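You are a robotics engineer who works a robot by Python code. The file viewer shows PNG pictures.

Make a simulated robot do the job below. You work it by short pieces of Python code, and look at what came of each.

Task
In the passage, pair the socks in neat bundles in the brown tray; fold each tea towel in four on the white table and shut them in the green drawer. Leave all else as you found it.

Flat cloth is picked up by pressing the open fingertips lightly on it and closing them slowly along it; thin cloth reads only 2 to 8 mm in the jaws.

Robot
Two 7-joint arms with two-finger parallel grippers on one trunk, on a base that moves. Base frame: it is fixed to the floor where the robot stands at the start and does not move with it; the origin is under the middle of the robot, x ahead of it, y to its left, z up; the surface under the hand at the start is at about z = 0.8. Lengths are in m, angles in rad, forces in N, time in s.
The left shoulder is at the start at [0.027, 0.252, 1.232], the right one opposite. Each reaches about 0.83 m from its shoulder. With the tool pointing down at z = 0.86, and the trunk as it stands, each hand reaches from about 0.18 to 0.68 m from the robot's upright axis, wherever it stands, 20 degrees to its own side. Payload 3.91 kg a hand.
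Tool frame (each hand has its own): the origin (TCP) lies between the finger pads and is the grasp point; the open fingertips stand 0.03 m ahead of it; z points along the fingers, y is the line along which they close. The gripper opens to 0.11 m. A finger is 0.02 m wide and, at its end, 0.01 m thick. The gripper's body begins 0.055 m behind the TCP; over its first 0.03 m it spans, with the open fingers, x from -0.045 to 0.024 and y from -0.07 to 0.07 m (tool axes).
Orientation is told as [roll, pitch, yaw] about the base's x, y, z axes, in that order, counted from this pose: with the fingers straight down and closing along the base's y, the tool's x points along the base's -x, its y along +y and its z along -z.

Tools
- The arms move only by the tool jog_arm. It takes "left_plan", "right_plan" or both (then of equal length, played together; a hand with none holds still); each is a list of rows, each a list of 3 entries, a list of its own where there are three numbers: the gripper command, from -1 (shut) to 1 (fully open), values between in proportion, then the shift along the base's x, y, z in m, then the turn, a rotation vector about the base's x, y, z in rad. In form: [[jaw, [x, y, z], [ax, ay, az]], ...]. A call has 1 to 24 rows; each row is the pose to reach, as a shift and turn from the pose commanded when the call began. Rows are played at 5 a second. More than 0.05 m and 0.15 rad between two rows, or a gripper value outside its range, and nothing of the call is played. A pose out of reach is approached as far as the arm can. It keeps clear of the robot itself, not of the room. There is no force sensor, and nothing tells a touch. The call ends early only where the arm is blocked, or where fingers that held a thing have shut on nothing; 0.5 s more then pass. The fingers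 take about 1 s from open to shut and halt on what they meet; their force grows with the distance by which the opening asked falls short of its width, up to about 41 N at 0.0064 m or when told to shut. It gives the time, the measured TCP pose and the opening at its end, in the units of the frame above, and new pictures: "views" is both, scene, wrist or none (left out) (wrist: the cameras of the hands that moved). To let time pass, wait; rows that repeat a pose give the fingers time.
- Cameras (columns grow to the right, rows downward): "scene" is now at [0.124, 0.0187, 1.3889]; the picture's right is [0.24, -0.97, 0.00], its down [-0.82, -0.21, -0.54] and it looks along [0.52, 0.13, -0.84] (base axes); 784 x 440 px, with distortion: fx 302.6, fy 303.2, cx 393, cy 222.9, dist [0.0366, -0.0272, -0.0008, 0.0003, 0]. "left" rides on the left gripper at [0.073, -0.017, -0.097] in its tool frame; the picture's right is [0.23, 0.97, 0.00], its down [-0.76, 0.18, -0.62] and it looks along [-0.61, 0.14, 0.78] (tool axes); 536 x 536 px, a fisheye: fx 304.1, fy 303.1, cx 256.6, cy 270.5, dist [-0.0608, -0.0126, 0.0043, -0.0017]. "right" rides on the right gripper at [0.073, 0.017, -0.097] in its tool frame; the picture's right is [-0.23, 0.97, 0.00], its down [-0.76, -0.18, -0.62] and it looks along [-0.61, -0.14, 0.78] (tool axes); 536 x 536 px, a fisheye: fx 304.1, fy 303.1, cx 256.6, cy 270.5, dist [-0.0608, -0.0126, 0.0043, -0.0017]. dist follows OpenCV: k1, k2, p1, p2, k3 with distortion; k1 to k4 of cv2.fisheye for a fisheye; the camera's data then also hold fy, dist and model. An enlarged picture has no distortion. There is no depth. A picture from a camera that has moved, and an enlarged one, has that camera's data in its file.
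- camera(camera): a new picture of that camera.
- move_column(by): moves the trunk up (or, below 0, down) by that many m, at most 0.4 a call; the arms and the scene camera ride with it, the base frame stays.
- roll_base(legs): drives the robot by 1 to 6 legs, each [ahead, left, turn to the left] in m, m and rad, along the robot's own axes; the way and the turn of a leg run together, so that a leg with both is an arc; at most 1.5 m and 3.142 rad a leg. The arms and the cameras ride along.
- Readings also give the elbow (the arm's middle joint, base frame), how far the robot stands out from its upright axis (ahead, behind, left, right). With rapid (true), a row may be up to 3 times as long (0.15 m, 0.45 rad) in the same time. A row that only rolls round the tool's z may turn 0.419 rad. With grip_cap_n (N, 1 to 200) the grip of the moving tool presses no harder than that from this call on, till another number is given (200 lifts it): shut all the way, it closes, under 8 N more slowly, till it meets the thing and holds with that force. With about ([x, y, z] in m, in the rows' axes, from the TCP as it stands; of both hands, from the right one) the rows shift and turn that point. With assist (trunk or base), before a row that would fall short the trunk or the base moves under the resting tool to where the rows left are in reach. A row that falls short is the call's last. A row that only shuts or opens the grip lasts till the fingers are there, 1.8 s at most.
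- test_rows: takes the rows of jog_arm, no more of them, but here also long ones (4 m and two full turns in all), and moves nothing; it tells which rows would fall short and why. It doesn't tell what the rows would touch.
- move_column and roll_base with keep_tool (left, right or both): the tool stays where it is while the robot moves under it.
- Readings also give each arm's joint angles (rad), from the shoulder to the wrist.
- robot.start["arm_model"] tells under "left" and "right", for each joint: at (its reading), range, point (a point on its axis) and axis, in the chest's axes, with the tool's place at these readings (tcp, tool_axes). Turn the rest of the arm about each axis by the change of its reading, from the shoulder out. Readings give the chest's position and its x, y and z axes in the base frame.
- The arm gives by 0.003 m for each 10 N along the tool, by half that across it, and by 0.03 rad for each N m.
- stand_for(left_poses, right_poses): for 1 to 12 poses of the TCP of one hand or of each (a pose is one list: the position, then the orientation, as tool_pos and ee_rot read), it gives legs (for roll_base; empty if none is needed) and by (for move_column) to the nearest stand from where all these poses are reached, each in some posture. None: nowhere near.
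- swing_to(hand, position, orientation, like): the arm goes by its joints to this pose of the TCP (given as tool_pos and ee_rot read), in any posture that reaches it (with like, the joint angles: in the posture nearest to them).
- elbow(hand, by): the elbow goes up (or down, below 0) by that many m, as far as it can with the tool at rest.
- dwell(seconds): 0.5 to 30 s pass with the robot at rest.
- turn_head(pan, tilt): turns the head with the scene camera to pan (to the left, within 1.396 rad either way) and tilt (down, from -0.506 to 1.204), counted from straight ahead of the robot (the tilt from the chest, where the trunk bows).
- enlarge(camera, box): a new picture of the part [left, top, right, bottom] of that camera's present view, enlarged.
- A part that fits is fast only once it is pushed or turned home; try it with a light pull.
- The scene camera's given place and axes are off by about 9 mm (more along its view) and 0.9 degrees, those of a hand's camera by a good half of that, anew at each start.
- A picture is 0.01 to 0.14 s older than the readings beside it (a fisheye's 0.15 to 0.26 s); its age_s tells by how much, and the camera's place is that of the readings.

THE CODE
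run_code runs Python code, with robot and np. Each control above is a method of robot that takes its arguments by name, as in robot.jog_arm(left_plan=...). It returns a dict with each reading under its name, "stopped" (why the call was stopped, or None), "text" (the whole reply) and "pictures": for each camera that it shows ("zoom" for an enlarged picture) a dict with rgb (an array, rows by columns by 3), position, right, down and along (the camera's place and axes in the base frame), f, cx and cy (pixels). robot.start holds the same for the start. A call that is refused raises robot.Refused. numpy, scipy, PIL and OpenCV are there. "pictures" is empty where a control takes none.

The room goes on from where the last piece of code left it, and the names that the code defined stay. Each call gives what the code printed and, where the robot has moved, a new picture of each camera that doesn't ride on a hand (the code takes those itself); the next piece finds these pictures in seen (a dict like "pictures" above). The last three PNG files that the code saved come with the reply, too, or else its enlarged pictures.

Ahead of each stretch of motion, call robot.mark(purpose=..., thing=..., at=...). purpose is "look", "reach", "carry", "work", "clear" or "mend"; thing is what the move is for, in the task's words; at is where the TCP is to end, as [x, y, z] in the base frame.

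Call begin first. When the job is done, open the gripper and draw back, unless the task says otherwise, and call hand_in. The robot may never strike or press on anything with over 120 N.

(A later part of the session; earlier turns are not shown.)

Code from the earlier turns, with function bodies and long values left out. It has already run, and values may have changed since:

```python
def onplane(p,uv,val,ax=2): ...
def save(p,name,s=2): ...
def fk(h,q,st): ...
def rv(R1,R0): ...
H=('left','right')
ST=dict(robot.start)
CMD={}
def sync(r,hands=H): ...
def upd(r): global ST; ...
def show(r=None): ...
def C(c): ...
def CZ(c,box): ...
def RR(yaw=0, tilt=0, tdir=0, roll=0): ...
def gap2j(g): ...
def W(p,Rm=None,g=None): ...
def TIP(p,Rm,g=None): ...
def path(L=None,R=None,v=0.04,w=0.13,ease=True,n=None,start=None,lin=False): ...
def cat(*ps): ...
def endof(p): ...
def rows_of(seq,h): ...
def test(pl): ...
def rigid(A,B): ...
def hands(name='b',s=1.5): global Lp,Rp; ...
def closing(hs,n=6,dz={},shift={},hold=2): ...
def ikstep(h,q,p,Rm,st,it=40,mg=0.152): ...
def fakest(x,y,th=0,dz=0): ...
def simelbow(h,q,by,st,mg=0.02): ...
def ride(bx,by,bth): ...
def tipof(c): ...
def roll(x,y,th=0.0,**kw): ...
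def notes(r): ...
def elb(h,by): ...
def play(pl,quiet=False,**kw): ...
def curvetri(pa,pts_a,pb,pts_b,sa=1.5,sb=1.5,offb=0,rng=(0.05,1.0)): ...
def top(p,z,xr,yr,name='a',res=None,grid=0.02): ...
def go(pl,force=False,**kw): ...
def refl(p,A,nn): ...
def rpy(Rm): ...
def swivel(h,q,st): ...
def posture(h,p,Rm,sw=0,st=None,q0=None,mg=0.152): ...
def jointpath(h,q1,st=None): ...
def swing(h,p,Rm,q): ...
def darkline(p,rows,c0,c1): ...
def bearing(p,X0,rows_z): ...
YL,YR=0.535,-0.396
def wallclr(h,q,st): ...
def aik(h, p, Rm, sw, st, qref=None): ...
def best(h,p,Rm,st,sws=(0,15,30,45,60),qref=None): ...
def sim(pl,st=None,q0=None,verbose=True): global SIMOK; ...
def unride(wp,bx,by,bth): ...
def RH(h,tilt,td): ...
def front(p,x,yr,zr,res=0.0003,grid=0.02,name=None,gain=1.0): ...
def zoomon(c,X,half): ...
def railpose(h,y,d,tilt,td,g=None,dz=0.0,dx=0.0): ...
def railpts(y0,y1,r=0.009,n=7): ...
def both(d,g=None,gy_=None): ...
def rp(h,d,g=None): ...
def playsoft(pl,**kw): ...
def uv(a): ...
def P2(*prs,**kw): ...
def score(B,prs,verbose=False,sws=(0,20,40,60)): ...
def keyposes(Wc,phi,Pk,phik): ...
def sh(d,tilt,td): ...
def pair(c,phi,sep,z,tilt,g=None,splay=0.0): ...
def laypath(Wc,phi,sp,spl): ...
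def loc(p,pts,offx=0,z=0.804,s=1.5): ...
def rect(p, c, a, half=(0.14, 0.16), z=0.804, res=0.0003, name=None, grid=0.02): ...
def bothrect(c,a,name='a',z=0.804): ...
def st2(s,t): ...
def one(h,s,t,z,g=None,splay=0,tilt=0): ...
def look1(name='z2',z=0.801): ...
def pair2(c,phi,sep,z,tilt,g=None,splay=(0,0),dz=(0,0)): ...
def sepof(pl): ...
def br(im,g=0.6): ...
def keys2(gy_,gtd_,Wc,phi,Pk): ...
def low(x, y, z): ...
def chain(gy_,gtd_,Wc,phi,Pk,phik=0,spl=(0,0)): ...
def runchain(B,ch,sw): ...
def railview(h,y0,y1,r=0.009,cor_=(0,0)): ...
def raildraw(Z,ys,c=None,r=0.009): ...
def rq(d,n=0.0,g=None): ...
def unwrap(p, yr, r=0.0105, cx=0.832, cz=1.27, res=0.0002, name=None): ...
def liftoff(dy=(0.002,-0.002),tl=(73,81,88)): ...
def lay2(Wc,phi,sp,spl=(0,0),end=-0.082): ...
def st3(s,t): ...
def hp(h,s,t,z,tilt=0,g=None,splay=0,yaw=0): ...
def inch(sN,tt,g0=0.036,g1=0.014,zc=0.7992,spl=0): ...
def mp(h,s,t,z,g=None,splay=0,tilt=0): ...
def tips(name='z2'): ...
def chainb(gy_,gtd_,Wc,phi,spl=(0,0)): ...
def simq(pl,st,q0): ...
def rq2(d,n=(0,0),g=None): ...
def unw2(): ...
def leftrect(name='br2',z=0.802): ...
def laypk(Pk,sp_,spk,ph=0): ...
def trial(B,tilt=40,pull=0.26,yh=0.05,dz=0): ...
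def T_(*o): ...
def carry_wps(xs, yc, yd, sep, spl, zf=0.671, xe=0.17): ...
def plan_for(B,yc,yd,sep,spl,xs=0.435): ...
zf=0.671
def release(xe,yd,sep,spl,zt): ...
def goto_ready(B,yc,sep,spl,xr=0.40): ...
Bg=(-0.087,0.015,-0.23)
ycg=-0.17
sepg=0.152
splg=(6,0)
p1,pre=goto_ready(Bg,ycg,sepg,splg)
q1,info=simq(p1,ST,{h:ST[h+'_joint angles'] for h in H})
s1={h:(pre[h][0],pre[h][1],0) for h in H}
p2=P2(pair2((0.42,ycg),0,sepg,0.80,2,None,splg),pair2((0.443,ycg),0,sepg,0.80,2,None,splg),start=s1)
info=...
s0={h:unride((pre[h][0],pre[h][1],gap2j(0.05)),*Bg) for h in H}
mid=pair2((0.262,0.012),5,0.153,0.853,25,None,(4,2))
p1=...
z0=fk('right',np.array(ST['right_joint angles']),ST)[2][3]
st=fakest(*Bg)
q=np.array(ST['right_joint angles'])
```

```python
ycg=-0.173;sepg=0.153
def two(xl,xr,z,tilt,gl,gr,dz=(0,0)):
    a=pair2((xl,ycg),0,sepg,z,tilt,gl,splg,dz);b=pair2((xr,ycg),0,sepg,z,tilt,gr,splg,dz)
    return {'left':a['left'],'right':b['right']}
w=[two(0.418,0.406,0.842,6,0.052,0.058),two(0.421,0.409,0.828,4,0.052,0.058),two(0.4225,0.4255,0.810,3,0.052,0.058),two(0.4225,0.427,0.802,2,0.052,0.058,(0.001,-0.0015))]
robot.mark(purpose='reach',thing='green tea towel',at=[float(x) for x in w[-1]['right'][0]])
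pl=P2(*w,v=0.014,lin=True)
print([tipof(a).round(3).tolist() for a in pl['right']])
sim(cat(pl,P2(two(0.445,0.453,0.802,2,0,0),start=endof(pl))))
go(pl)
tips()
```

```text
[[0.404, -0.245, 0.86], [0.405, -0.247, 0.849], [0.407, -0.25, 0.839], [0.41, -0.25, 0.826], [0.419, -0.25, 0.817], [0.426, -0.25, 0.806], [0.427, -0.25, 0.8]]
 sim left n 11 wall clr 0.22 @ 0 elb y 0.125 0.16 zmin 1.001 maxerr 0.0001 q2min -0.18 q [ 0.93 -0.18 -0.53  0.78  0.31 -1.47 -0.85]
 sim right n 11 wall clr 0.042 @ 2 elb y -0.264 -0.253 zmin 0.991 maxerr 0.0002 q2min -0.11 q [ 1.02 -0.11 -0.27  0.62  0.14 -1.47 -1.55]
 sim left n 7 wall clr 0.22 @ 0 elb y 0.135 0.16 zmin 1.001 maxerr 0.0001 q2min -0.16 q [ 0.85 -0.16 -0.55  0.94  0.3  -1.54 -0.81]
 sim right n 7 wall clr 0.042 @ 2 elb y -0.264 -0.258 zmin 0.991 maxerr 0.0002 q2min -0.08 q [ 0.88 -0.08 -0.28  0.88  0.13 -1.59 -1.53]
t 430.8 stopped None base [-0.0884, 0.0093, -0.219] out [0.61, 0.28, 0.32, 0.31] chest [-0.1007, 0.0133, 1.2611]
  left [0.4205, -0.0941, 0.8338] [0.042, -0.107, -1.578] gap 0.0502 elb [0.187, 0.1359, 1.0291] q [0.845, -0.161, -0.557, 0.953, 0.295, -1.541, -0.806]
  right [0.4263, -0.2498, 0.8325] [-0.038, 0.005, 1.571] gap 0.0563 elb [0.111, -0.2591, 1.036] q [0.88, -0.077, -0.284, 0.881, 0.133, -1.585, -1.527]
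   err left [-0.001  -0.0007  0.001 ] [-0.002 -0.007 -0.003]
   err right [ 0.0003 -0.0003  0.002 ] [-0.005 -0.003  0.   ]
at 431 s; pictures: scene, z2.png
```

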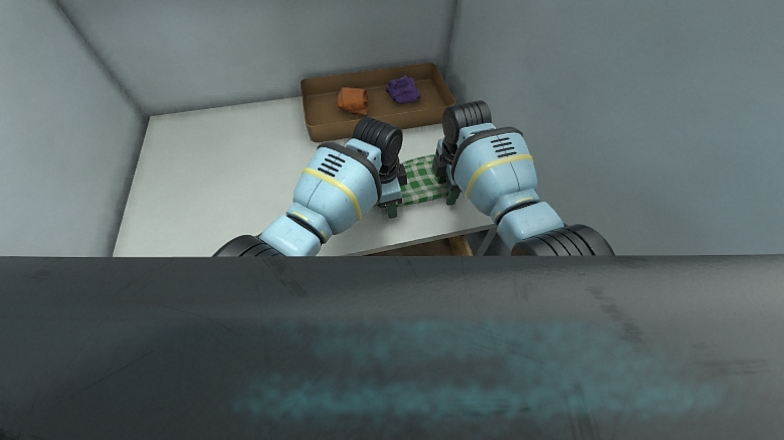

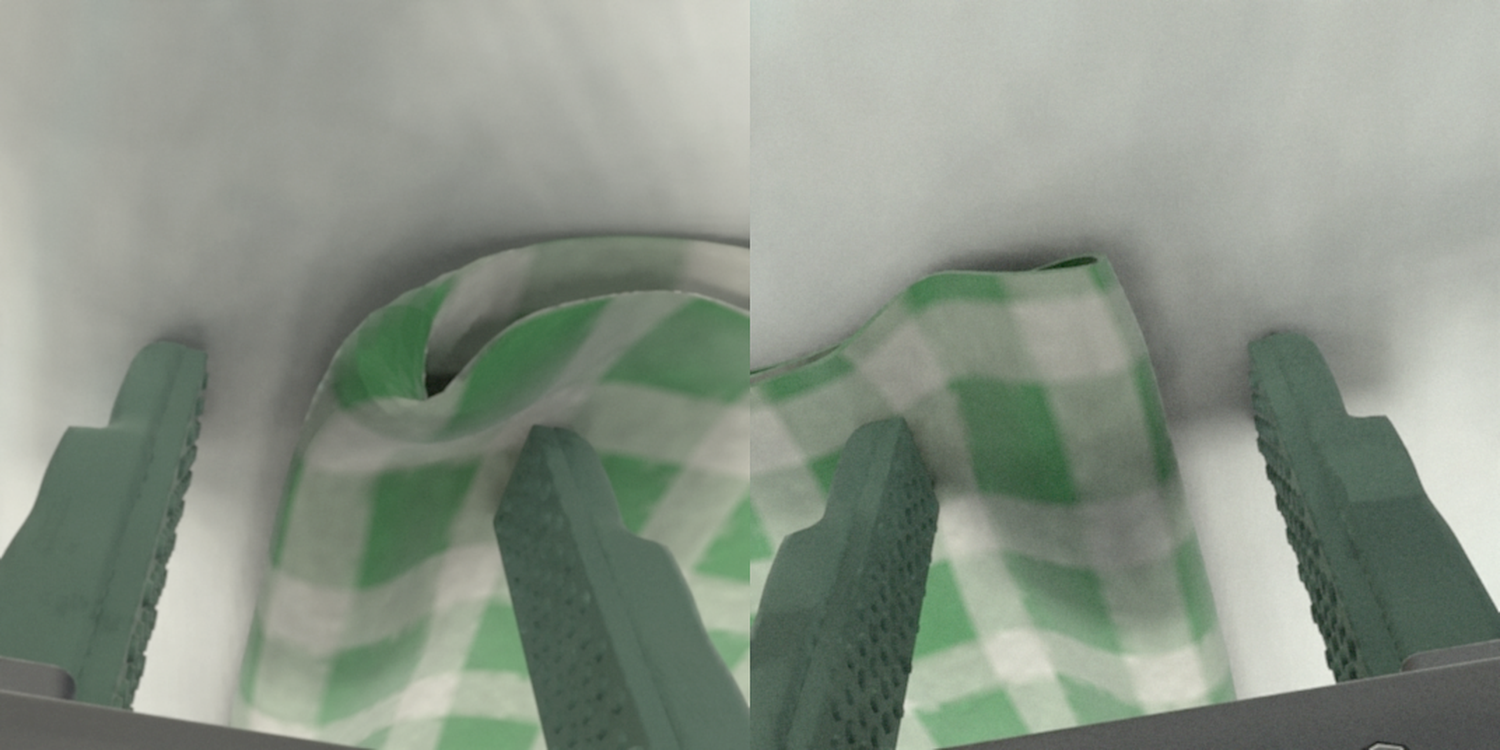

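```python
go(closing(H,n=8,shift={'left':[0.022,0,0],'right':[0.025,0,0]}))
tips()
```

```text
sim left n 9 wall clr 0.22 @ 0 elb y 0.125 0.134 zmin 1.032 maxerr 0.0001 q2min -0.18 q [ 0.93 -0.18 -0.53  0.79  0.31 -1.47 -0.85]
 sim right n 9 wall clr 0.042 @ 1 elb y -0.258 -0.253 zmin 1.04 maxerr 0.0001 q2min -0.11 q [ 1.02 -0.11 -0.27  0.61  0.14 -1.46 -1.54]
t 433.1 stopped None base [-0.0884, 0.0093, -0.219] out [0.64, 0.28, 0.32, 0.31] chest [-0.1017, 0.0137, 1.2609]
  left [0.4435, -0.0948, 0.8374] [0.038, -0.108, -1.581] gap 0.0041 elb [0.2031, 0.1252, 1.051] q [0.932, -0.183, -0.534, 0.798, 0.316, -1.482, -0.85]
  right [0.4508, -0.249, 0.8334] [-0.033, 0.002, 1.571] gap 0.0047 elb [0.1408, -0.253, 1.074] q [1.023, -0.113, -0.278, 0.611, 0.143, -1.468, -1.543]
   err left [ 0.     -0.0014  0.0046] [-0.003 -0.003 -0.006]
   err right [-0.0002  0.0005  0.0029] [-0.002  0.002  0.   ]
at 433 s; pictures: scene, z2.png
```

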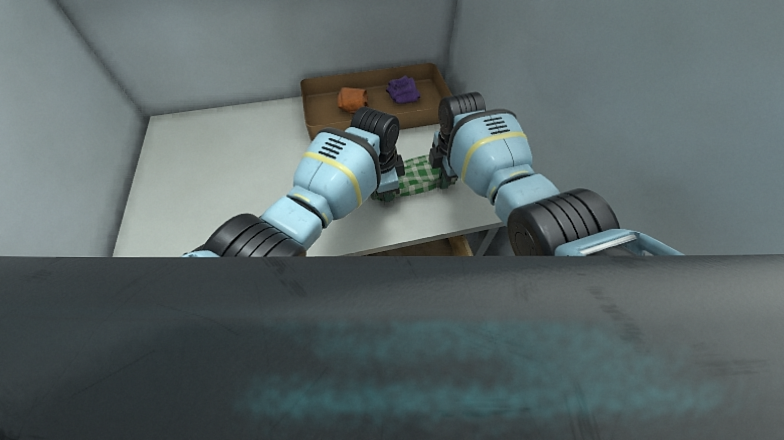

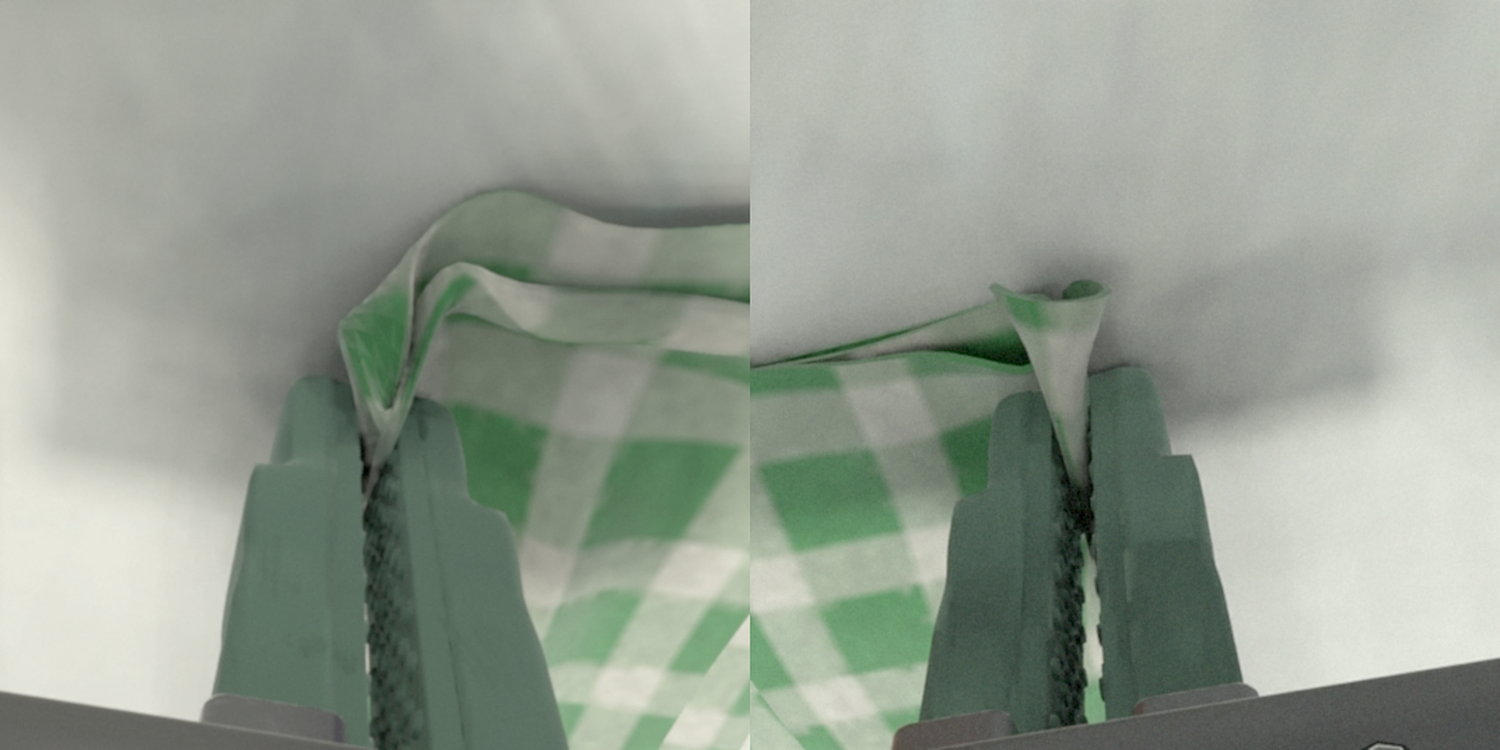

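```python
ydg=-0.141
robot.mark(purpose='carry',thing='green tea towel',at=[0.17,ydg-sepg/2,0.717])
wp=[two(0.449,0.453,0.84,12,None,None),pair2((0.447,ycg),0,sepg,0.88,21,None,splg),pair2((0.405,ycg+0.008),0,sepg,0.912,27,None,splg),
    pair2((0.315,ydg-0.006),0,sepg,0.905,29,None,splg),pair2((0.286,ydg),0,sepg,0.86,28,None,splg),pair2((0.286,ydg),0,sepg,0.805,27,None,splg)]
go(P2(*wp,v=0.028))
hands('b')
```

```text
sim left n 13 wall clr 0.22 @ 0 elb y 0.134 0.237 zmin 0.938 maxerr 0.0001 q2min -0.16 q [ 0.37  0.08 -0.92  1.79 -0.14 -1.58 -0.46]
 sim right n 13 wall clr 0.041 @ 0 elb y -0.269 -0.258 zmin 0.927 maxerr 0.0001 q2min -0.09 q [ 0.15  0.09 -0.36  1.93  0.02 -1.45 -1.41]
t 436.1 stopped None base [-0.0884, 0.0093, -0.219] out [0.43, 0.28, 0.32, 0.33] chest [-0.1001, 0.0132, 1.2612]
  left [0.272, -0.062, 0.8315] [0.477, -0.093, -1.62] gap 0.0032 elb [0.0702, 0.2371, 0.9391] q [0.368, 0.084, -0.925, 1.794, -0.145, -1.578, -0.454]
  right [0.2722, -0.2176, 0.8311] [-0.471, -0.003, 1.567] gap 0.0041 elb [-0.1101, -0.262, 0.9261] q [0.14, 0.087, -0.351, 1.932, 0.021, -1.443, -1.417]
   err left [-0.0005 -0.0006 -0.0001] [ 0.    -0.004 -0.001]
   err right [-0.0002 -0.0001 -0.0006] [ 0.003  0.    -0.004]
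at 436 s; pictures: scene, b.png
```

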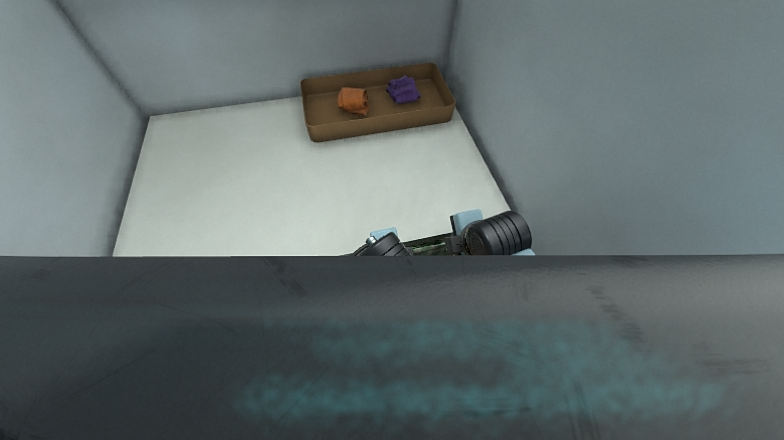

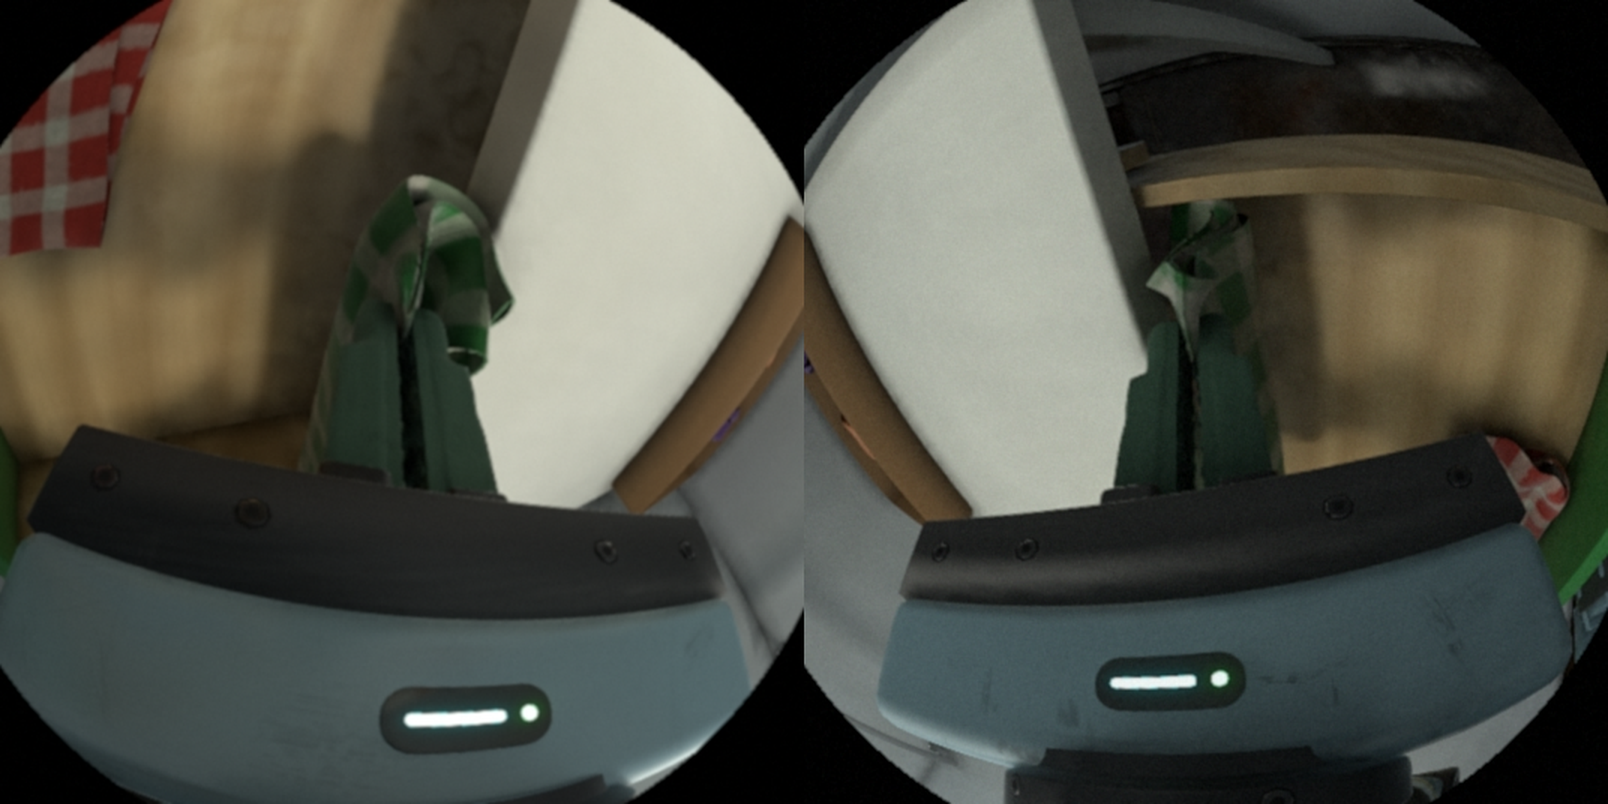

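```python
show()
Zl=CZ('left',[170,90,390,320]);Zr=CZ('right',[170,100,360,300])
save(br(Zl['rgb'],0.55),'z1',2);save(br(Zr['rgb'],0.5),'z2',2)
print(Zl['position'],Zr['position'])
```

```text
t 436.1 stopped None base [-0.0884, 0.0093, -0.219] out [0.43, 0.28, 0.32, 0.33] chest [-0.1001, 0.0132, 1.2612]
  left [0.272, -0.062, 0.8315] [0.477, -0.093, -1.62] gap 0.0032 elb [0.0702, 0.2371, 0.9391] q [0.368, 0.084, -0.925, 1.794, -0.145, -1.578, -0.454]
  right [0.2722, -0.2176, 0.8311] [-0.471, -0.003, 1.567] gap 0.0041 elb [-0.1101, -0.262, 0.9261] q [0.14, 0.087, -0.351, 1.932, 0.021, -1.443, -1.417]
[0.2161 0.0145 0.9005] [ 0.2119 -0.2945  0.9131]
at 439 s; pictures: z1.png, z2.png
```

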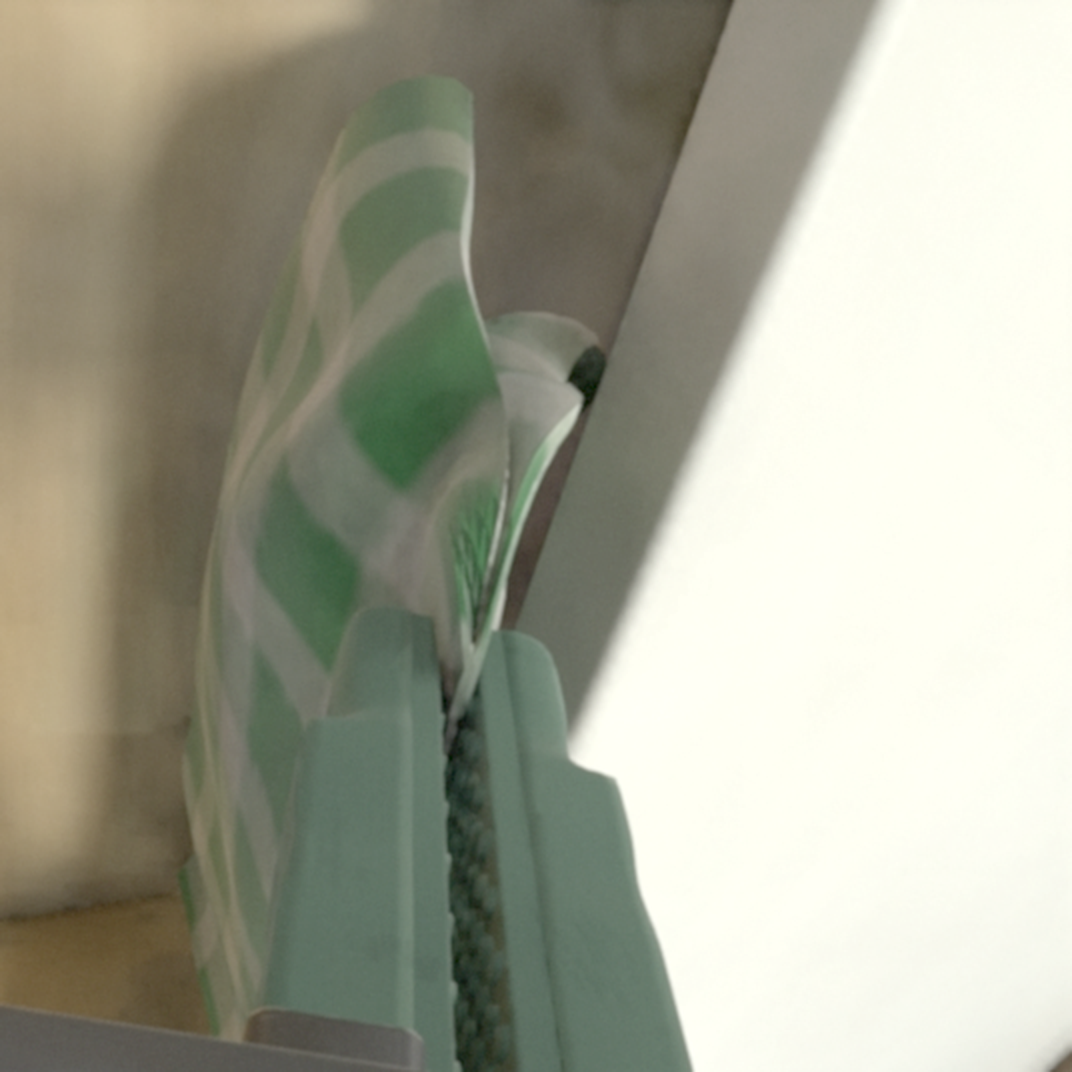

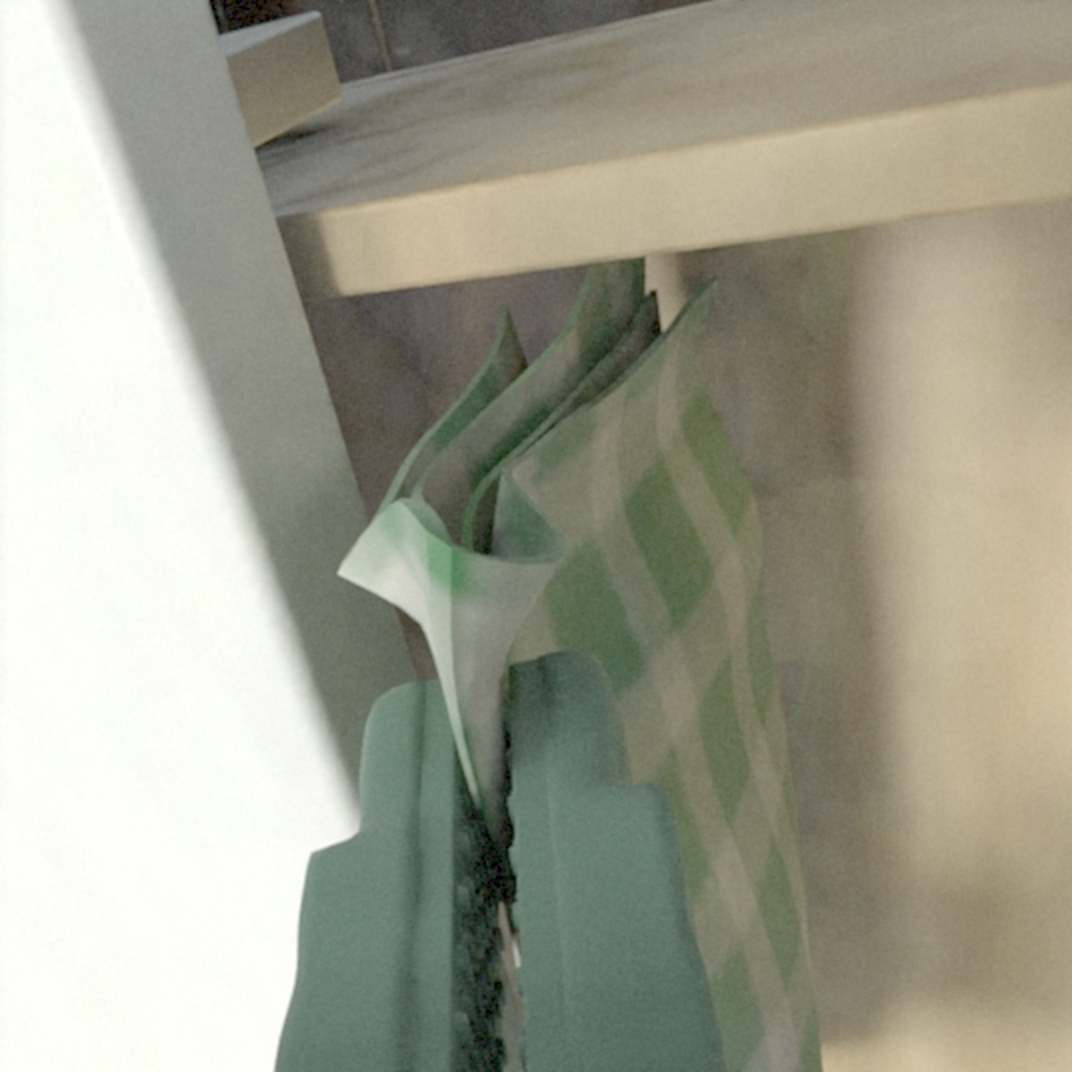

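```python
for z in (0.72,0.71): print(z,onplane(Zr,np.array([(505,305),(620,255),(655,292),(716,278)])/2,z).round(3).tolist(),onplane(Zl,np.array([(430,80),(560,320)])/2,z).round(3).tolist())
ydg=-0.138;xe=0.186
wp=[pair2((0.294,ydg),0,sepg,0.785,29,None,splg),pair2((0.293,ydg),0,sepg,0.764,29,None,splg),pair2((0.262,ydg),0,sepg,0.74,27,None,splg),
    pair2((0.221,ydg),0,sepg,0.711,24,None,splg,(0.002,0)),pair2((xe,ydg),0,sepg,zf+0.015,22,None,splg,(0.005,0))]
go(P2(*wp,v=0.02))
Zl=CZ('left',[225,110,455,350]);Zr=CZ('right',[70,130,300,350])
top(Zl,0.677,(0.13,0.34),(-0.27,0.03),'z1');top(Zr,0.677,(0.13,0.34),(-0.27,0.03),'z2');hands('b',1.3)
```

```text
0.72 [[0.321, -0.241, 0.72], [0.301, -0.246, 0.72], [0.297, -0.24, 0.72], [0.287, -0.241, 0.72]] [[0.314, -0.019, 0.72], [0.351, -0.052, 0.72]]
0.71 [[0.327, -0.238, 0.71], [0.306, -0.243, 0.71], [0.301, -0.237, 0.71], [0.291, -0.238, 0.71]] [[0.319, -0.02, 0.71], [0.358, -0.056, 0.71]]
 sim left n 10 wall clr 0.211 @ 9 elb y 0.241 0.252 zmin 0.926 maxerr 0.0001 q2min 0.09 q [ 0.17  0.09 -1.03  1.62 -0.25 -1.35 -0.3 ]
 sim right n 10 wall clr 0.06 @ 9 elb y -0.264 -0.26 zmin 0.925 maxerr 0.0001 q2min 0.08 q [-0.12  0.15 -0.37  1.82 -0.02 -1.16 -1.39]
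t 443.0 stopped None base [-0.0883, 0.0093, -0.219] out [0.34, 0.28, 0.33, 0.36] chest [-0.0995, 0.0132, 1.2609]
  left [0.1748, -0.059, 0.7188] [0.388, -0.094, -1.615] gap 0.0032 elb [0.0189, 0.2562, 0.927] q [0.216, 0.112, -1.082, 1.621, -0.22, -1.363, -0.255]
  right [0.1747, -0.2146, 0.7136] [-0.388, -0.002, 1.573] gap 0.0041 elb [-0.199, -0.2659, 0.9308] q [-0.117, 0.161, -0.372, 1.824, -0.014, -1.15, -1.382]
   err left [-0.     -0.0006  0.0001] [ 0.003 -0.002 -0.005]
   err right [-0.0001 -0.0001 -0.0002] [ 0.002 -0.004  0.002]
at 443 s; pictures: scene, z1.png, z2.png, b.png
```

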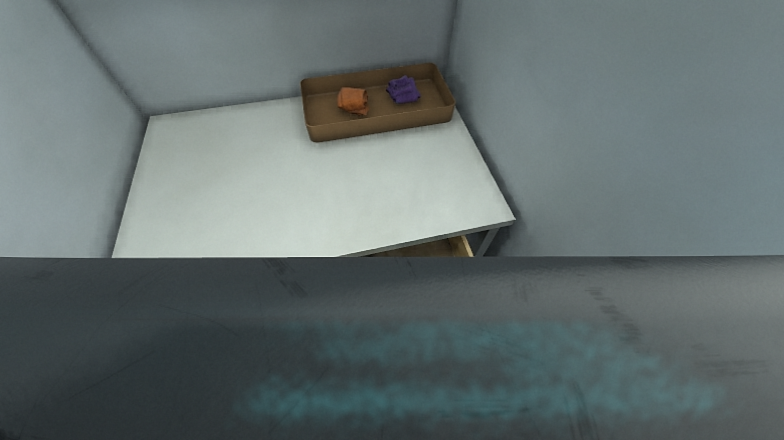

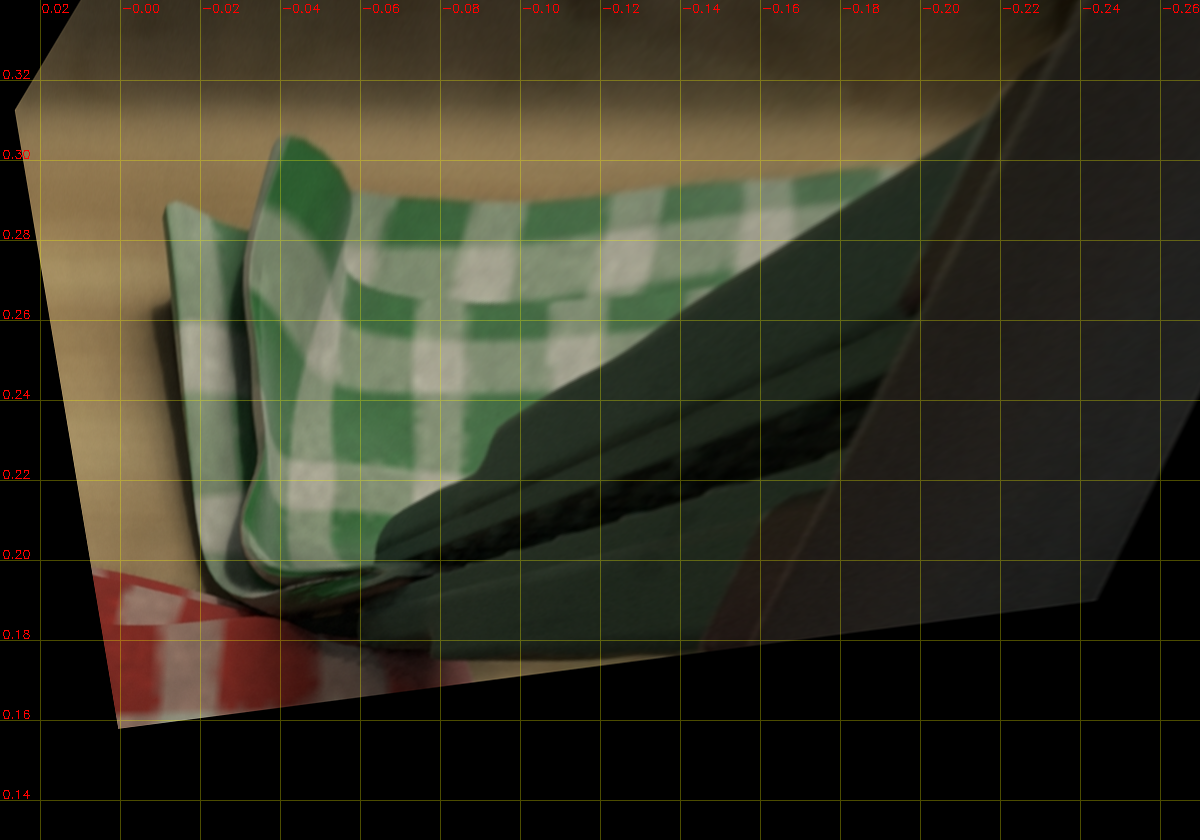

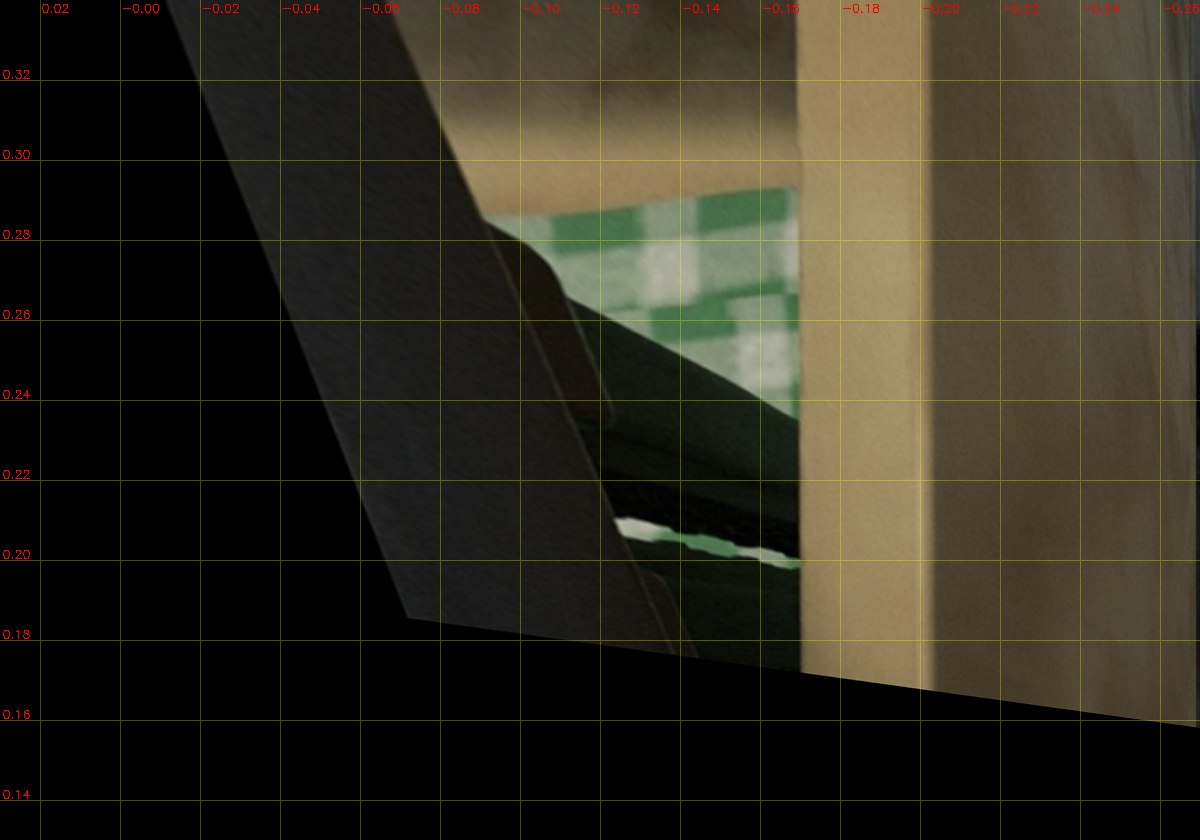

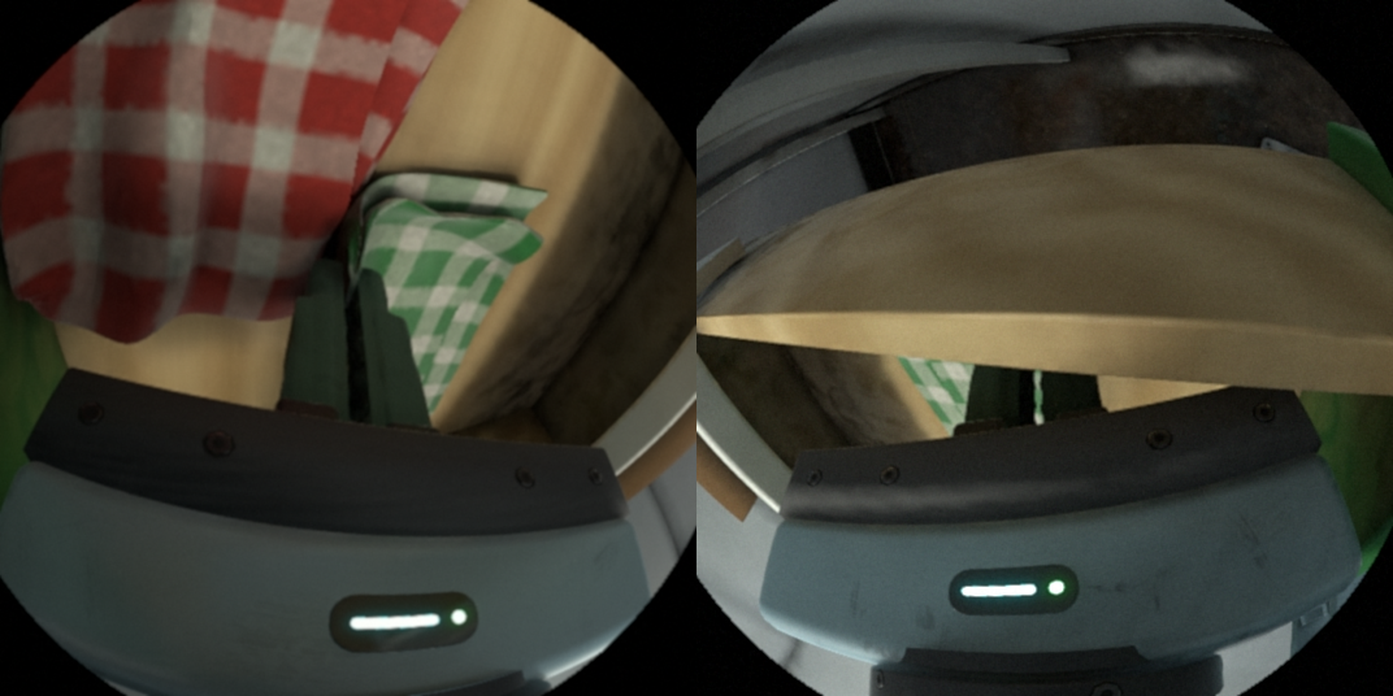

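```python
zt=zf+0.015
rl=[pair2((xe-0.005,ydg),0,sepg,zt+0.004,20,0.022,splg,(0.008,0)),pair2((xe-0.02,ydg),0,sepg,zt+0.013,17,0.032,splg,(0.008,0)),pair2((xe-0.036,ydg),0,sepg,zt+0.032,14,0.036,splg,(0.006,0)),pair2((xe-0.03,ydg+0.008),0,sepg,zt+0.07,16,0.04,splg)]
up=pair2((0.20,ydg+0.03),0,sepg,0.805,24,0.05,(5,0))
robot.mark(purpose='clear',thing='green tea towel',at=[float(x) for x in up['right'][0]])
pl=P2(*rl[:3],n=5,ease=False)
pl=cat(pl,P2(rl[3],up,v=0.035,start=endof(pl)))
go(pl)
Zl=CZ('left',[70,60,370,340]);Zr=CZ('right',[170,40,450,320])
top(Zl,0.677,(0.10,0.34),(-0.28,0.04),'z1');top(Zr,0.677,(0.10,0.34),(-0.28,0.04),'z2');hands('b',1.3)
```

```text
sim left n 9 wall clr 0.186 @ 8 elb y 0.256 0.277 zmin 0.926 maxerr 0.0001 q2min 0.11 q [ 0.25  0.18 -1.04  2.02 -0.18 -1.71 -0.35]
 sim right n 9 wall clr 0.056 @ 4 elb y -0.268 -0.25 zmin 0.927 maxerr 0.0001 q2min 0.11 q [-0.07  0.11 -0.43  2.15 -0.08 -1.52 -1.36]
t 445.6 stopped None base [-0.0884, 0.0093, -0.219] out [0.36, 0.28, 0.37, 0.34] chest [-0.1005, 0.0131, 1.2611]
  left [0.1879, -0.0296, 0.832] [0.421, -0.082, -1.606] gap 0.0502 elb [0.0501, 0.2821, 0.9339] q [0.293, 0.209, -1.089, 2.018, -0.141, -1.71, -0.29]
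  right [0.1881, -0.1846, 0.8326] [-0.416, 0.002, 1.573] gap 0.0502 elb [-0.1801, -0.25, 0.9271] q [-0.068, 0.105, -0.431, 2.15, -0.079, -1.522, -1.363]
   err left [ 0.0001 -0.0007 -0.0003] [-0.002 -0.001  0.   ]
   err right [ 0.0003 -0.0001  0.0002] [-0.002  0.003  0.002]
at 446 s; pictures: scene, z1.png, z2.png, b.png
```

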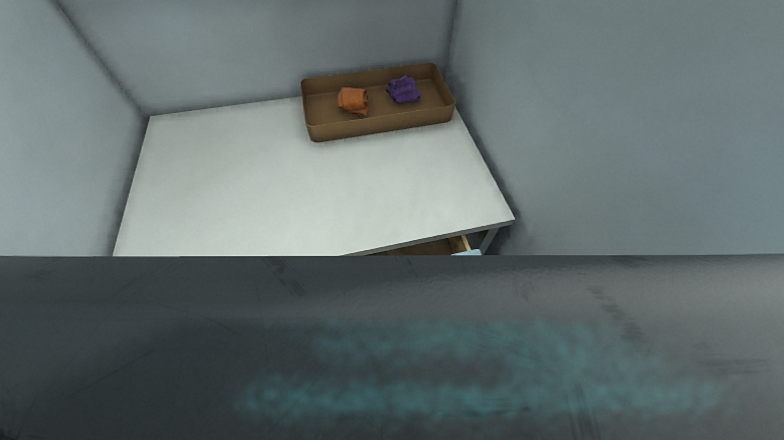

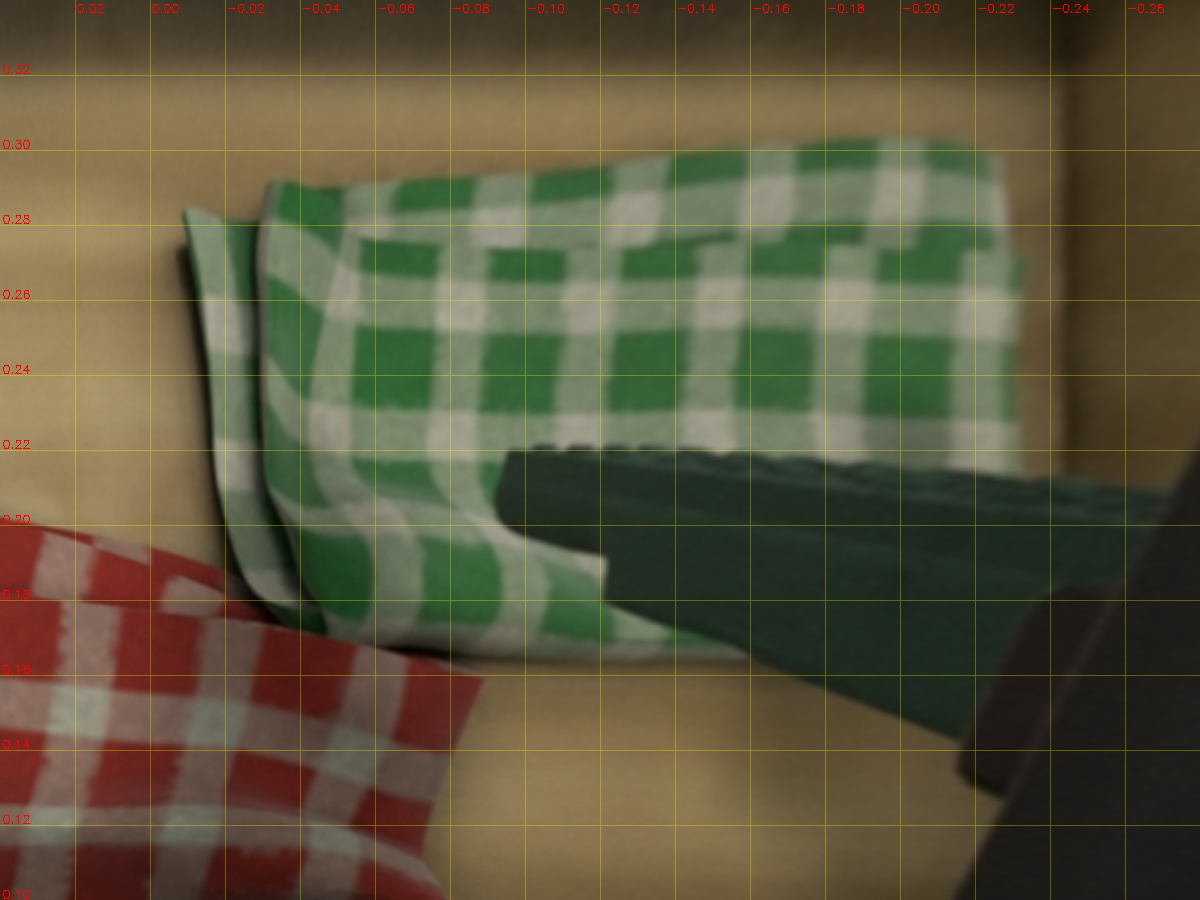

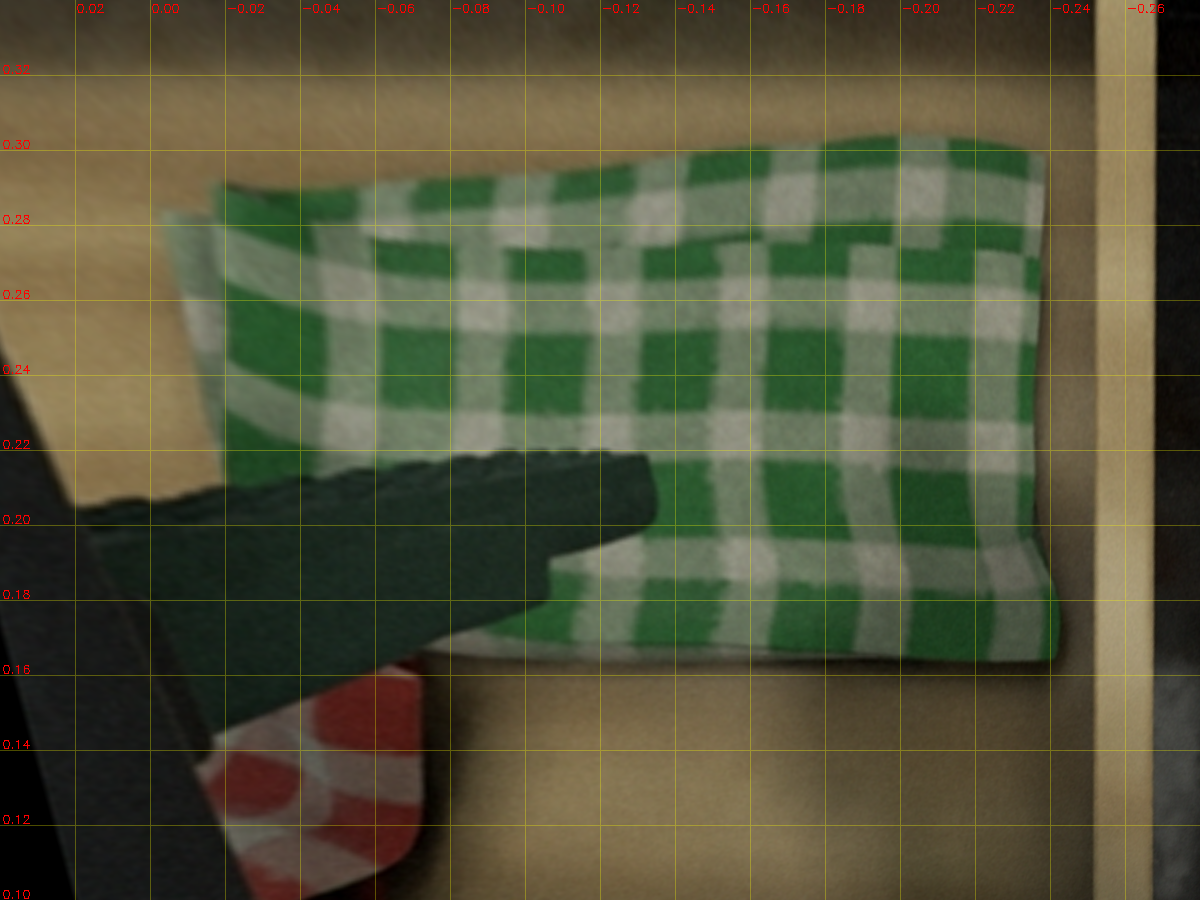

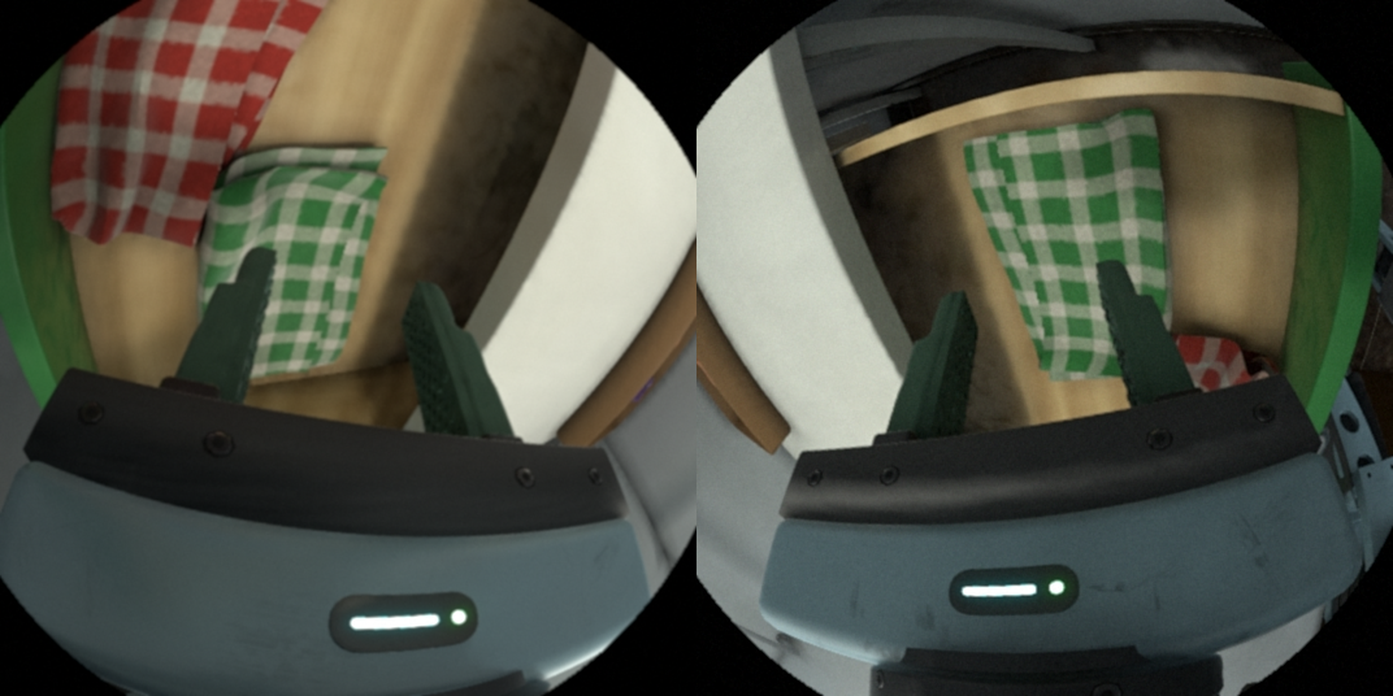

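```python
Zl=CZ('left',[25,0,260,210]);Zr=CZ('right',[350,235,460,310])
save(br(Zl['rgb'],0.65),'z1',2);save(br(Zr['rgb'],0.6),'z2',1.6)
top(Zl,0.68,(0.04,0.24),(-0.11,0.12),'z3');
```

```text
at 446 s; pictures: z1.png, z2.png, z3.png
```

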